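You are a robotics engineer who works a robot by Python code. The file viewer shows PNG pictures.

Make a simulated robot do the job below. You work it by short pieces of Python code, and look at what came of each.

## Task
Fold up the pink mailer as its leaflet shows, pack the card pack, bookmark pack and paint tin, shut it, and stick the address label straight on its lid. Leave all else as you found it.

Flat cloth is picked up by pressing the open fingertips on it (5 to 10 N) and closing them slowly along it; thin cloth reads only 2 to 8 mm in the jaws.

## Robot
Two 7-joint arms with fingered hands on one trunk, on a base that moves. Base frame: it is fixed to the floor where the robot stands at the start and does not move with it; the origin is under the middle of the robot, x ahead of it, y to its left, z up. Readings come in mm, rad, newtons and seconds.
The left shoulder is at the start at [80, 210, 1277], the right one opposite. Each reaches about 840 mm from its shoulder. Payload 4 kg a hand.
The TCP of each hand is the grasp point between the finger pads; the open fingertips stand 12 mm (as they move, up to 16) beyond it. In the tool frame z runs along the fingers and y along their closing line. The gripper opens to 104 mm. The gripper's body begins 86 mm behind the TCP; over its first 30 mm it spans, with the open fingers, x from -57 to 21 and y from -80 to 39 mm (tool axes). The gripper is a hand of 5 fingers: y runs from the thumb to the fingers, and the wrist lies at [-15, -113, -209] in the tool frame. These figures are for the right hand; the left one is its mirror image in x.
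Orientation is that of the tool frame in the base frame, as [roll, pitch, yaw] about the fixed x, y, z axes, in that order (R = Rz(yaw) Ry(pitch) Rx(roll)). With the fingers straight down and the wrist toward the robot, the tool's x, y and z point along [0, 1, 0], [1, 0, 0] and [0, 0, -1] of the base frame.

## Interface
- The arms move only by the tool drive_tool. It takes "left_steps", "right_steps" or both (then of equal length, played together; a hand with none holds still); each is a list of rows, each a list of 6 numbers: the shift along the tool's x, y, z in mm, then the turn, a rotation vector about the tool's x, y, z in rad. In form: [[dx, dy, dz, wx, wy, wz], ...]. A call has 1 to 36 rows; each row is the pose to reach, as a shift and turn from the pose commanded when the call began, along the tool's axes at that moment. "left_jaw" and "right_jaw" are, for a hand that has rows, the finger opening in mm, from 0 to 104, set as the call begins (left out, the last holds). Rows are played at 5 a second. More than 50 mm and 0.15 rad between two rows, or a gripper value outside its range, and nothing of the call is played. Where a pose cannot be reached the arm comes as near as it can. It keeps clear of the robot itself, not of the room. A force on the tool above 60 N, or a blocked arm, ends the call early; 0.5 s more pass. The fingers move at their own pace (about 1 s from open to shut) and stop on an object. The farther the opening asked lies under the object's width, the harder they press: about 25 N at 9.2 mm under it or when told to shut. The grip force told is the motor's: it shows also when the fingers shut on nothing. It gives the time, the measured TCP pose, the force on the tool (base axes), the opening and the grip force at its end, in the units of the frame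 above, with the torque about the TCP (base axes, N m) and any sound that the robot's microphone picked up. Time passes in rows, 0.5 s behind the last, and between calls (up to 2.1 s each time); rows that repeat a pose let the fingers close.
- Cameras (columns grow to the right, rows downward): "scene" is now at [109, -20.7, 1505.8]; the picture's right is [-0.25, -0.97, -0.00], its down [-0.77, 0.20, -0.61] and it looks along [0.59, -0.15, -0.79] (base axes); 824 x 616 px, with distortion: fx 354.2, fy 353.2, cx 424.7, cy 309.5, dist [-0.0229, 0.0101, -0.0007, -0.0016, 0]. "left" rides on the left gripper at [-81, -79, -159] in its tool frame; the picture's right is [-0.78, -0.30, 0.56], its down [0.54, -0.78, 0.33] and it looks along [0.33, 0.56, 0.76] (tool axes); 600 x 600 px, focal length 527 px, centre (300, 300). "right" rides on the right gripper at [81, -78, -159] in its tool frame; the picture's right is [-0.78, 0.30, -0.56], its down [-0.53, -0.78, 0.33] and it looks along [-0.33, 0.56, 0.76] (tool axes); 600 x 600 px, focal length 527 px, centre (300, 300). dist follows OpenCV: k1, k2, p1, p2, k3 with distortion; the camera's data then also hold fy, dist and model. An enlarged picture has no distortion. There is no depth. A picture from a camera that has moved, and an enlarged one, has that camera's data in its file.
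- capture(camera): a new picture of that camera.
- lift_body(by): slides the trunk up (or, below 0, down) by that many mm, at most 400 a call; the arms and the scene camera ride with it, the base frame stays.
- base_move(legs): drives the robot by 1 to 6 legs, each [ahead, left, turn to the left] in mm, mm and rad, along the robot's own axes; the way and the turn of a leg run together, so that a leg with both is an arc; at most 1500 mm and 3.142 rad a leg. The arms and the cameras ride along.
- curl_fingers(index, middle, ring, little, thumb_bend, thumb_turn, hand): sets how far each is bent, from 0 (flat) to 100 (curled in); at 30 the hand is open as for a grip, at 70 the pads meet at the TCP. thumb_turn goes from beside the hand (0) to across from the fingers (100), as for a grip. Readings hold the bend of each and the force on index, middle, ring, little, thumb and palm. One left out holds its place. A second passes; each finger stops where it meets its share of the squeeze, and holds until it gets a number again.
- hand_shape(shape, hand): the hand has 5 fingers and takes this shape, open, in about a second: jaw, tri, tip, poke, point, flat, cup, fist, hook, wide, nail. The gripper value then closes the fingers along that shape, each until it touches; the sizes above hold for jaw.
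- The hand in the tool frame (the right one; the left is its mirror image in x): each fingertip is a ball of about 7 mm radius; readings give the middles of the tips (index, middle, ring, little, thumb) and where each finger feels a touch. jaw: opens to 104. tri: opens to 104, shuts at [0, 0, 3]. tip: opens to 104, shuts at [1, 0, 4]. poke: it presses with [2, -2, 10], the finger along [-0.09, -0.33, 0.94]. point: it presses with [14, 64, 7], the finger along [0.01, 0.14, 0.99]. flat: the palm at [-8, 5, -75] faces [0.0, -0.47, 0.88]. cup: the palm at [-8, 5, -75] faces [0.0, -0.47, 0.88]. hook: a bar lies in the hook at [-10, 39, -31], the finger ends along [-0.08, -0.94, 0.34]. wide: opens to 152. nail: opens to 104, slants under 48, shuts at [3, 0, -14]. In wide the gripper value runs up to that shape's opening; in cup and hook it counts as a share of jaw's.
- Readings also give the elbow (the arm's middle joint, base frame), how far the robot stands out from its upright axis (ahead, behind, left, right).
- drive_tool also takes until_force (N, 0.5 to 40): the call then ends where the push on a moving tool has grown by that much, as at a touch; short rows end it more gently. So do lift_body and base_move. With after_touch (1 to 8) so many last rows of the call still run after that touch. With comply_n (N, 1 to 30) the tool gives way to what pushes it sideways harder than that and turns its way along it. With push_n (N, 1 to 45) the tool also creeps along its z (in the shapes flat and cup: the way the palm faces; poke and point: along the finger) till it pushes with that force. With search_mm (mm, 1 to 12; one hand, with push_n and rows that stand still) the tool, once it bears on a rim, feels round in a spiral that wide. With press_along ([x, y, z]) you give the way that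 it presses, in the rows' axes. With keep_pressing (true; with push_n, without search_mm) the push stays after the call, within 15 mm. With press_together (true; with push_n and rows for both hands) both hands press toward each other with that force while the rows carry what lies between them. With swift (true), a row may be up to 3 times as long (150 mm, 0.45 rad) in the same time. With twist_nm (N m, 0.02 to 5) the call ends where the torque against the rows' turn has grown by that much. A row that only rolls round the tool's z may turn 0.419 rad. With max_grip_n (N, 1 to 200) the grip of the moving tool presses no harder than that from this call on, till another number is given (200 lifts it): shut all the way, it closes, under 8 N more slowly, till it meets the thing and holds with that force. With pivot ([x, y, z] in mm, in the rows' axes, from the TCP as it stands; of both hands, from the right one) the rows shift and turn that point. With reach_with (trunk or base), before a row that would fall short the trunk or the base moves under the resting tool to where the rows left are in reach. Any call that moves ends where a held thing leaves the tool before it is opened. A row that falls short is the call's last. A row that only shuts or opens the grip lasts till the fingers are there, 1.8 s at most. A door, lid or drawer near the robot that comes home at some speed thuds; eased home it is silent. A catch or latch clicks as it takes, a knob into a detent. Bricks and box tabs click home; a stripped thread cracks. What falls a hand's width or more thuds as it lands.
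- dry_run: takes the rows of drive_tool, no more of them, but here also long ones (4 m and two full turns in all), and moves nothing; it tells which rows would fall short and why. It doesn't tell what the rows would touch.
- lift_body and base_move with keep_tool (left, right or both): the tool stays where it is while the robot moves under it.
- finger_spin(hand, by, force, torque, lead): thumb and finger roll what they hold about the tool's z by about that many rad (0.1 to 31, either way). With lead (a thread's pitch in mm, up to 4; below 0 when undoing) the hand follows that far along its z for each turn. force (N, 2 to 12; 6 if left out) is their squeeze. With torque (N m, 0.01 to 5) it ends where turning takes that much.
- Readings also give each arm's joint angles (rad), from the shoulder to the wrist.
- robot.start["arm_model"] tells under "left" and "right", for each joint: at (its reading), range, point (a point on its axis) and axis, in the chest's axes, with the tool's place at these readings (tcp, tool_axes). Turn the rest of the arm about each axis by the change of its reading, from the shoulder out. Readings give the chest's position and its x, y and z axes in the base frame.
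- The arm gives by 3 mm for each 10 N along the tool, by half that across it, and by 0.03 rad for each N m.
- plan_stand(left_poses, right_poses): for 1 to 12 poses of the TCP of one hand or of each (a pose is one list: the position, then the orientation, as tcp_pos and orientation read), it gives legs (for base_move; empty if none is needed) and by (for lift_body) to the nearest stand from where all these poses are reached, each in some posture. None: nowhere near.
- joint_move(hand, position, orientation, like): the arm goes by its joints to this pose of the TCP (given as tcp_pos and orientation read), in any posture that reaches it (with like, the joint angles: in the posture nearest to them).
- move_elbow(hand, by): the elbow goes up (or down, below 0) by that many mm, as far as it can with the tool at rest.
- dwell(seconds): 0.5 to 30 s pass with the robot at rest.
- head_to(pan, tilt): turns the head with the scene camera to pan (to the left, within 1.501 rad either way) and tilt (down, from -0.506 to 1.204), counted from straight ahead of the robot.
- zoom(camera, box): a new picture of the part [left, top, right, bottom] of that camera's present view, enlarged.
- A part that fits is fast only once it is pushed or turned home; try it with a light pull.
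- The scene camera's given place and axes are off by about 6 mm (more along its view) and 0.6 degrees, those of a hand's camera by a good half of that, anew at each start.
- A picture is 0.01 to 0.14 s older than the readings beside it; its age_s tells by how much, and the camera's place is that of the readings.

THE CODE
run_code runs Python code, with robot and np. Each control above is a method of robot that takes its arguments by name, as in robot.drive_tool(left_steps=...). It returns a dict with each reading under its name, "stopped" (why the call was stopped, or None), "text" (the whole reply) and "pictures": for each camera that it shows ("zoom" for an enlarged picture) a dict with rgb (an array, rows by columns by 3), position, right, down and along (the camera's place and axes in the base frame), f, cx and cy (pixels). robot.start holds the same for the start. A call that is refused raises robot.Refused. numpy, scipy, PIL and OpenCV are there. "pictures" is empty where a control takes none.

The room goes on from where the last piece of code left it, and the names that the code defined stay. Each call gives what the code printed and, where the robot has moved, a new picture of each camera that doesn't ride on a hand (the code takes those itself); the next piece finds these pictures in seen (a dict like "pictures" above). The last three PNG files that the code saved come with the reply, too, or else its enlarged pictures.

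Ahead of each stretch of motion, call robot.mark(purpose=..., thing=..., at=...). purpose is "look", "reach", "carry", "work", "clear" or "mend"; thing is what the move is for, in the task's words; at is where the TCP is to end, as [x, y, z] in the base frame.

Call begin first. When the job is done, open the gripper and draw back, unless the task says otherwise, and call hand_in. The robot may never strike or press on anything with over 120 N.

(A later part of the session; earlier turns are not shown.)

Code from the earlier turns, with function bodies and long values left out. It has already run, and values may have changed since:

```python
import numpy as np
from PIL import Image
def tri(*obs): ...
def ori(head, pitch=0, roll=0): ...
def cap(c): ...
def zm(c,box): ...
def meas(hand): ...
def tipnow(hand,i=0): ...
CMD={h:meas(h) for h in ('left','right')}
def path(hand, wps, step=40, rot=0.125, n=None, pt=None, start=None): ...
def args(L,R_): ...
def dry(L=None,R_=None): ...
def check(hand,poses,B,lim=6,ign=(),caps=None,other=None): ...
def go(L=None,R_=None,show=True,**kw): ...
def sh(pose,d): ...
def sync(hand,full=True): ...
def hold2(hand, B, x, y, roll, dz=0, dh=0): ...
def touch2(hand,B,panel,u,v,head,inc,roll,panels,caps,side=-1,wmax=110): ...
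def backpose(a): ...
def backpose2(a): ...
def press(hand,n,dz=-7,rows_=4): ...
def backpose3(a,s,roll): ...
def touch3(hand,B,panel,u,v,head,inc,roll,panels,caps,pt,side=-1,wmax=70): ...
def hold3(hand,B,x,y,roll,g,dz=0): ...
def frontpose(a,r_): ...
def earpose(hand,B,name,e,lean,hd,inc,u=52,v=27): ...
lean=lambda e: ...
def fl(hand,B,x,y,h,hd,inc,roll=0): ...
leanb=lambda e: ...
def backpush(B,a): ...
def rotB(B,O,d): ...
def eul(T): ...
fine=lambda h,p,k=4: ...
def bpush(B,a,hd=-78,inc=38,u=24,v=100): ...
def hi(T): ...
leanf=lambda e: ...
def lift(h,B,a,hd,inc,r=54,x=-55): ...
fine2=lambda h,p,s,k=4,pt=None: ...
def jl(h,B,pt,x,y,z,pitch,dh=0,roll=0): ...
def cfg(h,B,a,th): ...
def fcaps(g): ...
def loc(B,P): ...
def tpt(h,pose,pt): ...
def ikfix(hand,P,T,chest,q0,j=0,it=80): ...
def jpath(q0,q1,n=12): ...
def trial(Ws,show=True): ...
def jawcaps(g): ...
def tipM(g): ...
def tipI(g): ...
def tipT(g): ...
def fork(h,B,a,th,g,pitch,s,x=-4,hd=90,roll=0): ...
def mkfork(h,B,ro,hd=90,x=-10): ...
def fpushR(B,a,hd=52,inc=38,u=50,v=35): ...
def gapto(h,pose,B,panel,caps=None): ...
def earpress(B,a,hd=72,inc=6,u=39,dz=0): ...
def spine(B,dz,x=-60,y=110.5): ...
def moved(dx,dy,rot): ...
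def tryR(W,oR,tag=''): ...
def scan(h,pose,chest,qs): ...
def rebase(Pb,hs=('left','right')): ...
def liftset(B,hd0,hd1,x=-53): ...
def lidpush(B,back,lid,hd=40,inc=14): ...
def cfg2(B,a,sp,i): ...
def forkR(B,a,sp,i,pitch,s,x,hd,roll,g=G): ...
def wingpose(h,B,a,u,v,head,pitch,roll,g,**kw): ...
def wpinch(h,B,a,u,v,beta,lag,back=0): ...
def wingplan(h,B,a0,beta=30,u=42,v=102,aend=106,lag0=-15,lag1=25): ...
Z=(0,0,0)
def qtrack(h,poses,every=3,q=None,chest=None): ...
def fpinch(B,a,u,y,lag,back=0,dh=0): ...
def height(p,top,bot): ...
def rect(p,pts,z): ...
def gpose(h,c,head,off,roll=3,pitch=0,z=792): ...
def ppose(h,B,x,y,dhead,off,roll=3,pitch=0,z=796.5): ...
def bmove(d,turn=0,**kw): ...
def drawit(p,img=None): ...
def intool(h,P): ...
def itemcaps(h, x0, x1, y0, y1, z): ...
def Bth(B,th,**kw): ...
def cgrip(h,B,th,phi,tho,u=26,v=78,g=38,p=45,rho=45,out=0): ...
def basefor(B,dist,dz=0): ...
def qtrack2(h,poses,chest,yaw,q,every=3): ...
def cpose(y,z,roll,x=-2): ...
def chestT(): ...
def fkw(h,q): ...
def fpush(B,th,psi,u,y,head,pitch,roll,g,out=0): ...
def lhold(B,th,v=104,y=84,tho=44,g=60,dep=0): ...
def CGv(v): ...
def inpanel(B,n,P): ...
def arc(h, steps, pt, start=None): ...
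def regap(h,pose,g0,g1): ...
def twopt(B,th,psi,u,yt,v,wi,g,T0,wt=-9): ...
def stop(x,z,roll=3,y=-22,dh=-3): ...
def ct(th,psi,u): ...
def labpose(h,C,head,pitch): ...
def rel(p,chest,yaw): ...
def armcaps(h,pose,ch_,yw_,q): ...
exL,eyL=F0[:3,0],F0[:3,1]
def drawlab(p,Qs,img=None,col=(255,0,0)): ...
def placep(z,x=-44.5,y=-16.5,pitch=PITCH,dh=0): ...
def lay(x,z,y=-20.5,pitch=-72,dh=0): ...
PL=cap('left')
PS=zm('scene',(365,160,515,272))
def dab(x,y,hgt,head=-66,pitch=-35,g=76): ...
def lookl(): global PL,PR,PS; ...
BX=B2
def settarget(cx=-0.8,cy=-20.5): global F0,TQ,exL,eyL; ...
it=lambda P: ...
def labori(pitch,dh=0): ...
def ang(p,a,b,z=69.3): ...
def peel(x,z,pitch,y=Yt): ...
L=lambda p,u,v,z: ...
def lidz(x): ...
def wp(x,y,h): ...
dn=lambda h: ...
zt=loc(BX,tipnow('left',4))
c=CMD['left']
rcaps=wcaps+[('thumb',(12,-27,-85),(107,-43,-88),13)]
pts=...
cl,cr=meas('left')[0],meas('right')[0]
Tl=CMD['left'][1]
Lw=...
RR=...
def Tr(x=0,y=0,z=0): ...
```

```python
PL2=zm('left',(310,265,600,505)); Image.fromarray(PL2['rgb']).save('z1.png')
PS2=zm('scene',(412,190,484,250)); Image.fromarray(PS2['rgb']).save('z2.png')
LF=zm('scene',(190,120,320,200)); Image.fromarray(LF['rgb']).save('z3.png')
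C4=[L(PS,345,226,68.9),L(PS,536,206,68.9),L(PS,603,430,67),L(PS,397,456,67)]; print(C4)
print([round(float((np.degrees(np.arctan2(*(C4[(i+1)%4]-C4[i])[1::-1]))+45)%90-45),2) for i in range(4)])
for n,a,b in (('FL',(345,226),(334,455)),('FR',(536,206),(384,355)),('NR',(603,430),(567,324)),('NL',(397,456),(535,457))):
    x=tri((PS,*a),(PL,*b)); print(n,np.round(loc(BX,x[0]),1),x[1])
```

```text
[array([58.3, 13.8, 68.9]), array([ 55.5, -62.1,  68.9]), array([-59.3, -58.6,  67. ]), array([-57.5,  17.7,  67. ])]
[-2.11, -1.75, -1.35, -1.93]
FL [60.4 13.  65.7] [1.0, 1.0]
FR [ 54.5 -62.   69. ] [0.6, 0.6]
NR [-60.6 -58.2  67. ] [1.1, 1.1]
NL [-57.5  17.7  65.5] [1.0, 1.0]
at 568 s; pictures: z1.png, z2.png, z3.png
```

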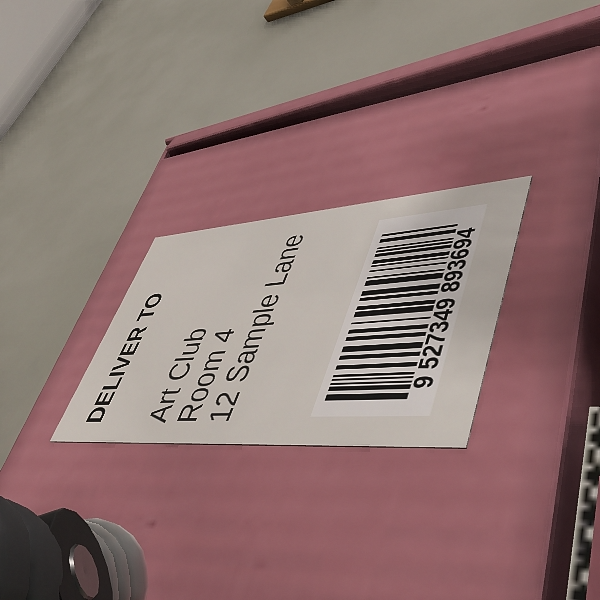

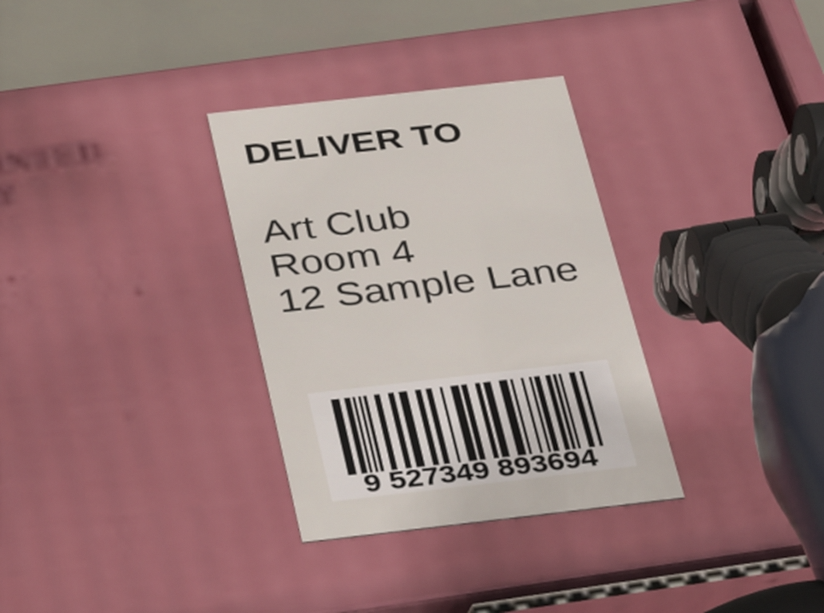

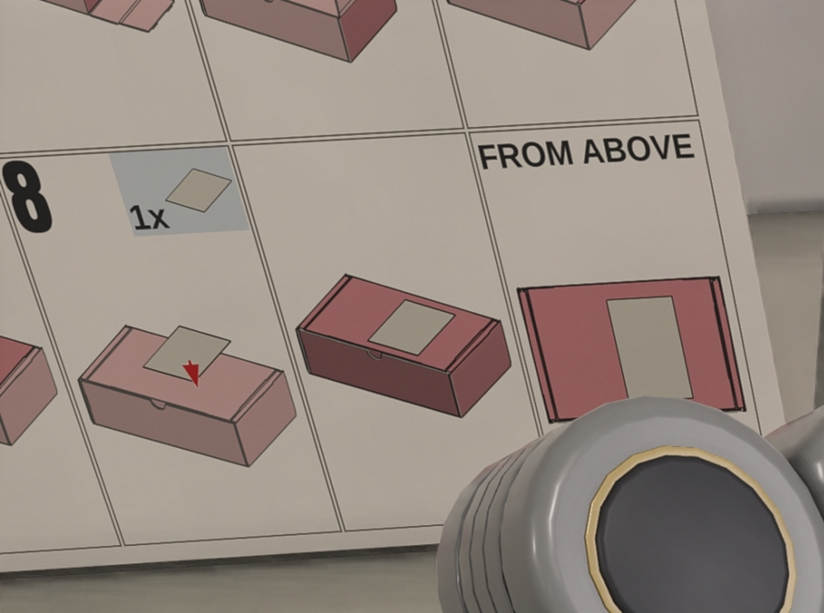

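```python
Lw=path('left',[(CMD['left'][0]+np.array([-25,40,45.]),CMD['left'][1]),(np.array([545,-225,1020.]),ori(-35,-42,0))],n=5,pt=Z)
RR=path('right',[(CMD['right'][0]+np.array([-8,-22,45.]),CMD['right'][1]),(np.array([495,-560,990.]),ori(2,-42,0))],n=5,pt=Z)
check('left',Lw,BX,lim=20,caps=jawcaps(90),other=[p+(rcaps,) for p in RR]); check('right',RR,BX,lim=20,caps=jawcaps(90))
d=robot.dry_run(**args(Lw,RR))['text']; print(d)
if 'every row is in reach' in d:
    robot.mark(purpose='clear',thing='pink mailer',at=list(map(float,RR[-1][0])))
    r=go(Lw,RR,left_jaw=90,right_jaw=90,max_grip_n=200)
    PS=zm('scene',(365,160,515,290)); Image.fromarray(PS['rgb']).save('z1.png')
    Image.fromarray(np.hstack([cap('left')['rgb'],cap('right')['rgb']])).save('z2.png')
```

```text
left 5 rows; near: {} ('other hand', (98, 'tip', 'fing', 0))
right 5 rows; near: {} 
every row is in reach
left fingertips at the last pose, as now bent (base frame): [[571.0, -251.0, 1048.0], [581.0, -237.0, 1048.0], [589.0, -223.0, 1051.0], [589.0, -205.0, 1061.0], [518.0, -206.0, 986.0]]
right fingertips at the last pose, as now bent (base frame): [[535.0, -553.0, 1020.0], [537.0, -569.0, 1022.0], [531.0, -586.0, 1022.0], [528.0, -606.0, 1051.0], [400.0, -455.0, 1027.0]]
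t 569.5 stopped: None
left [544.8, -220.8, 1019.8] [2.409, 0.002, 0.962] F [-0.8, 0.3, 0.5] gap 88.0 ff [0.0, 0.1, 0.0, 0.1, 0.1, 0.1]
right [496.7, -559.9, 990.8] [2.407, 0.0, 1.604] F [0.1, 0.2, 0.1] gap 87.5 ff [0.0, 0.0, 0.0, 0.0, 0.1, 0.0]
  > left joints allow a turn about the tool's z of: [4.014, -1.745]
  > right joints allow a turn about the tool's z of: [0.698, -4.363]
  left tip [ 576.1 -248.6 1050.3] err 4.2 q [0.55, 0.19, -0.44, 2.18, 0.72, -1.09, -0.42]
  right tip [ 537.3 -553.1 1022. ] err 1.9 q [1.12, -0.06, -0.8, 2.27, 0.54, -0.96, -0.47]
at 569 s; pictures: scene, z1.png, z2.png
```

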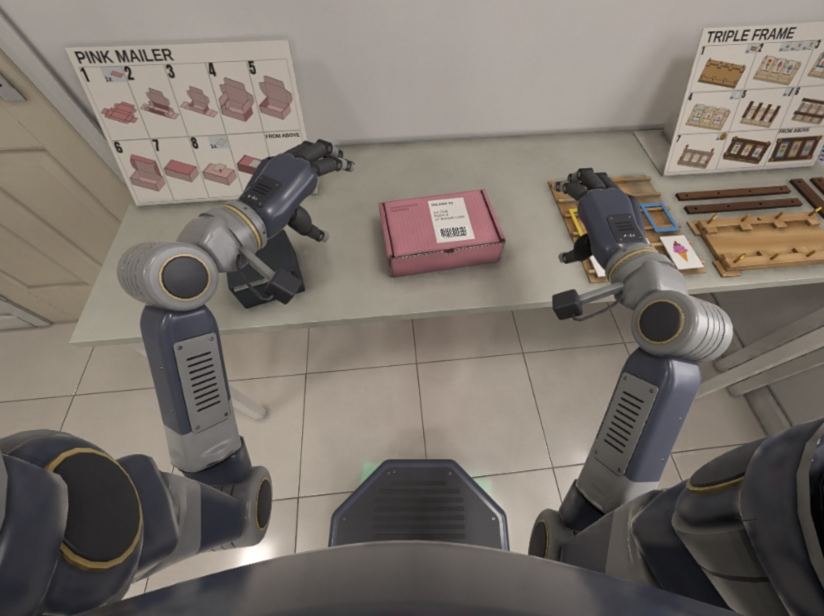

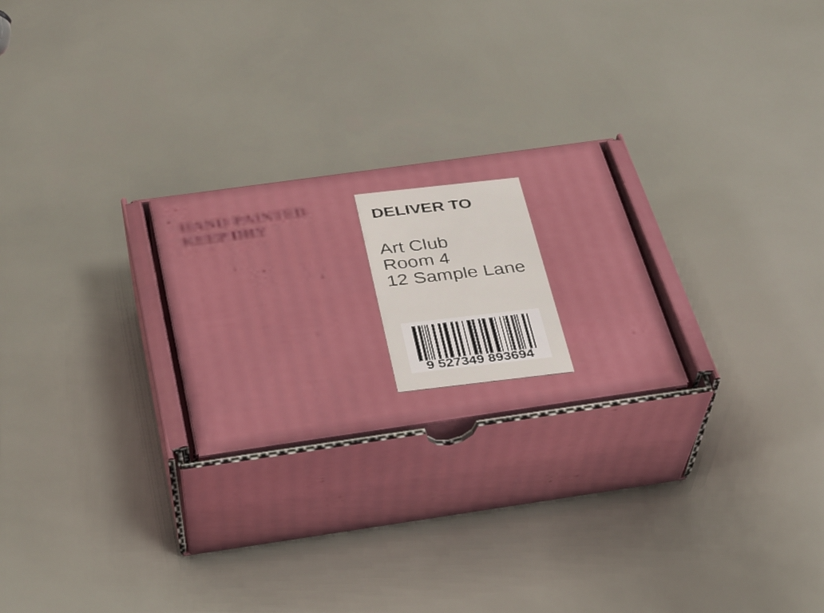

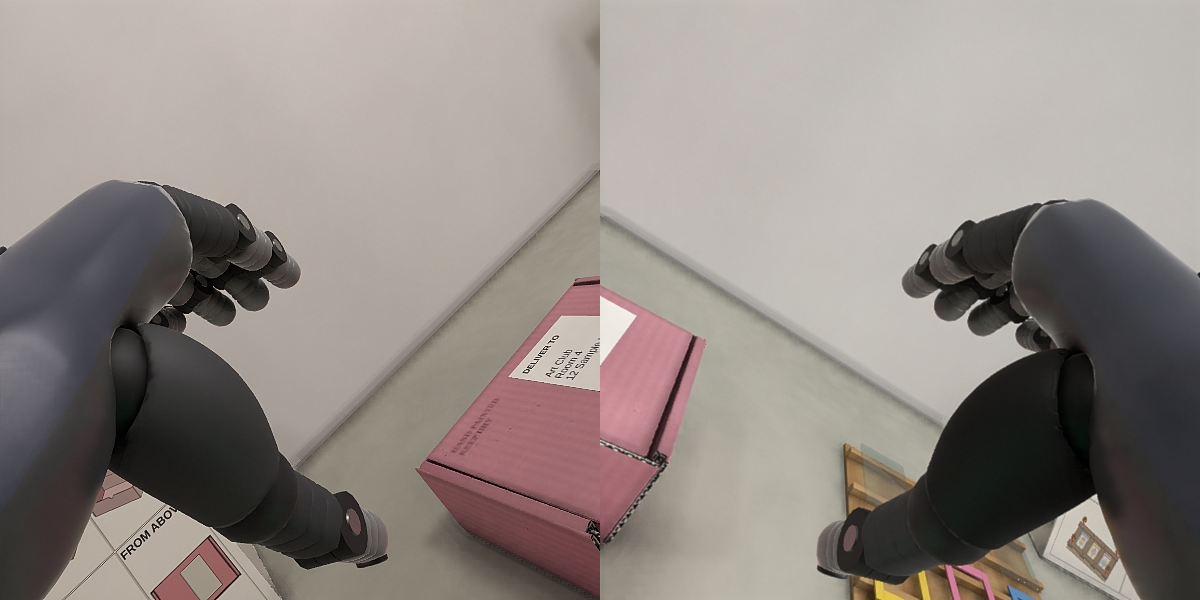

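Request:
hand_in()

```text
Handed in.
```

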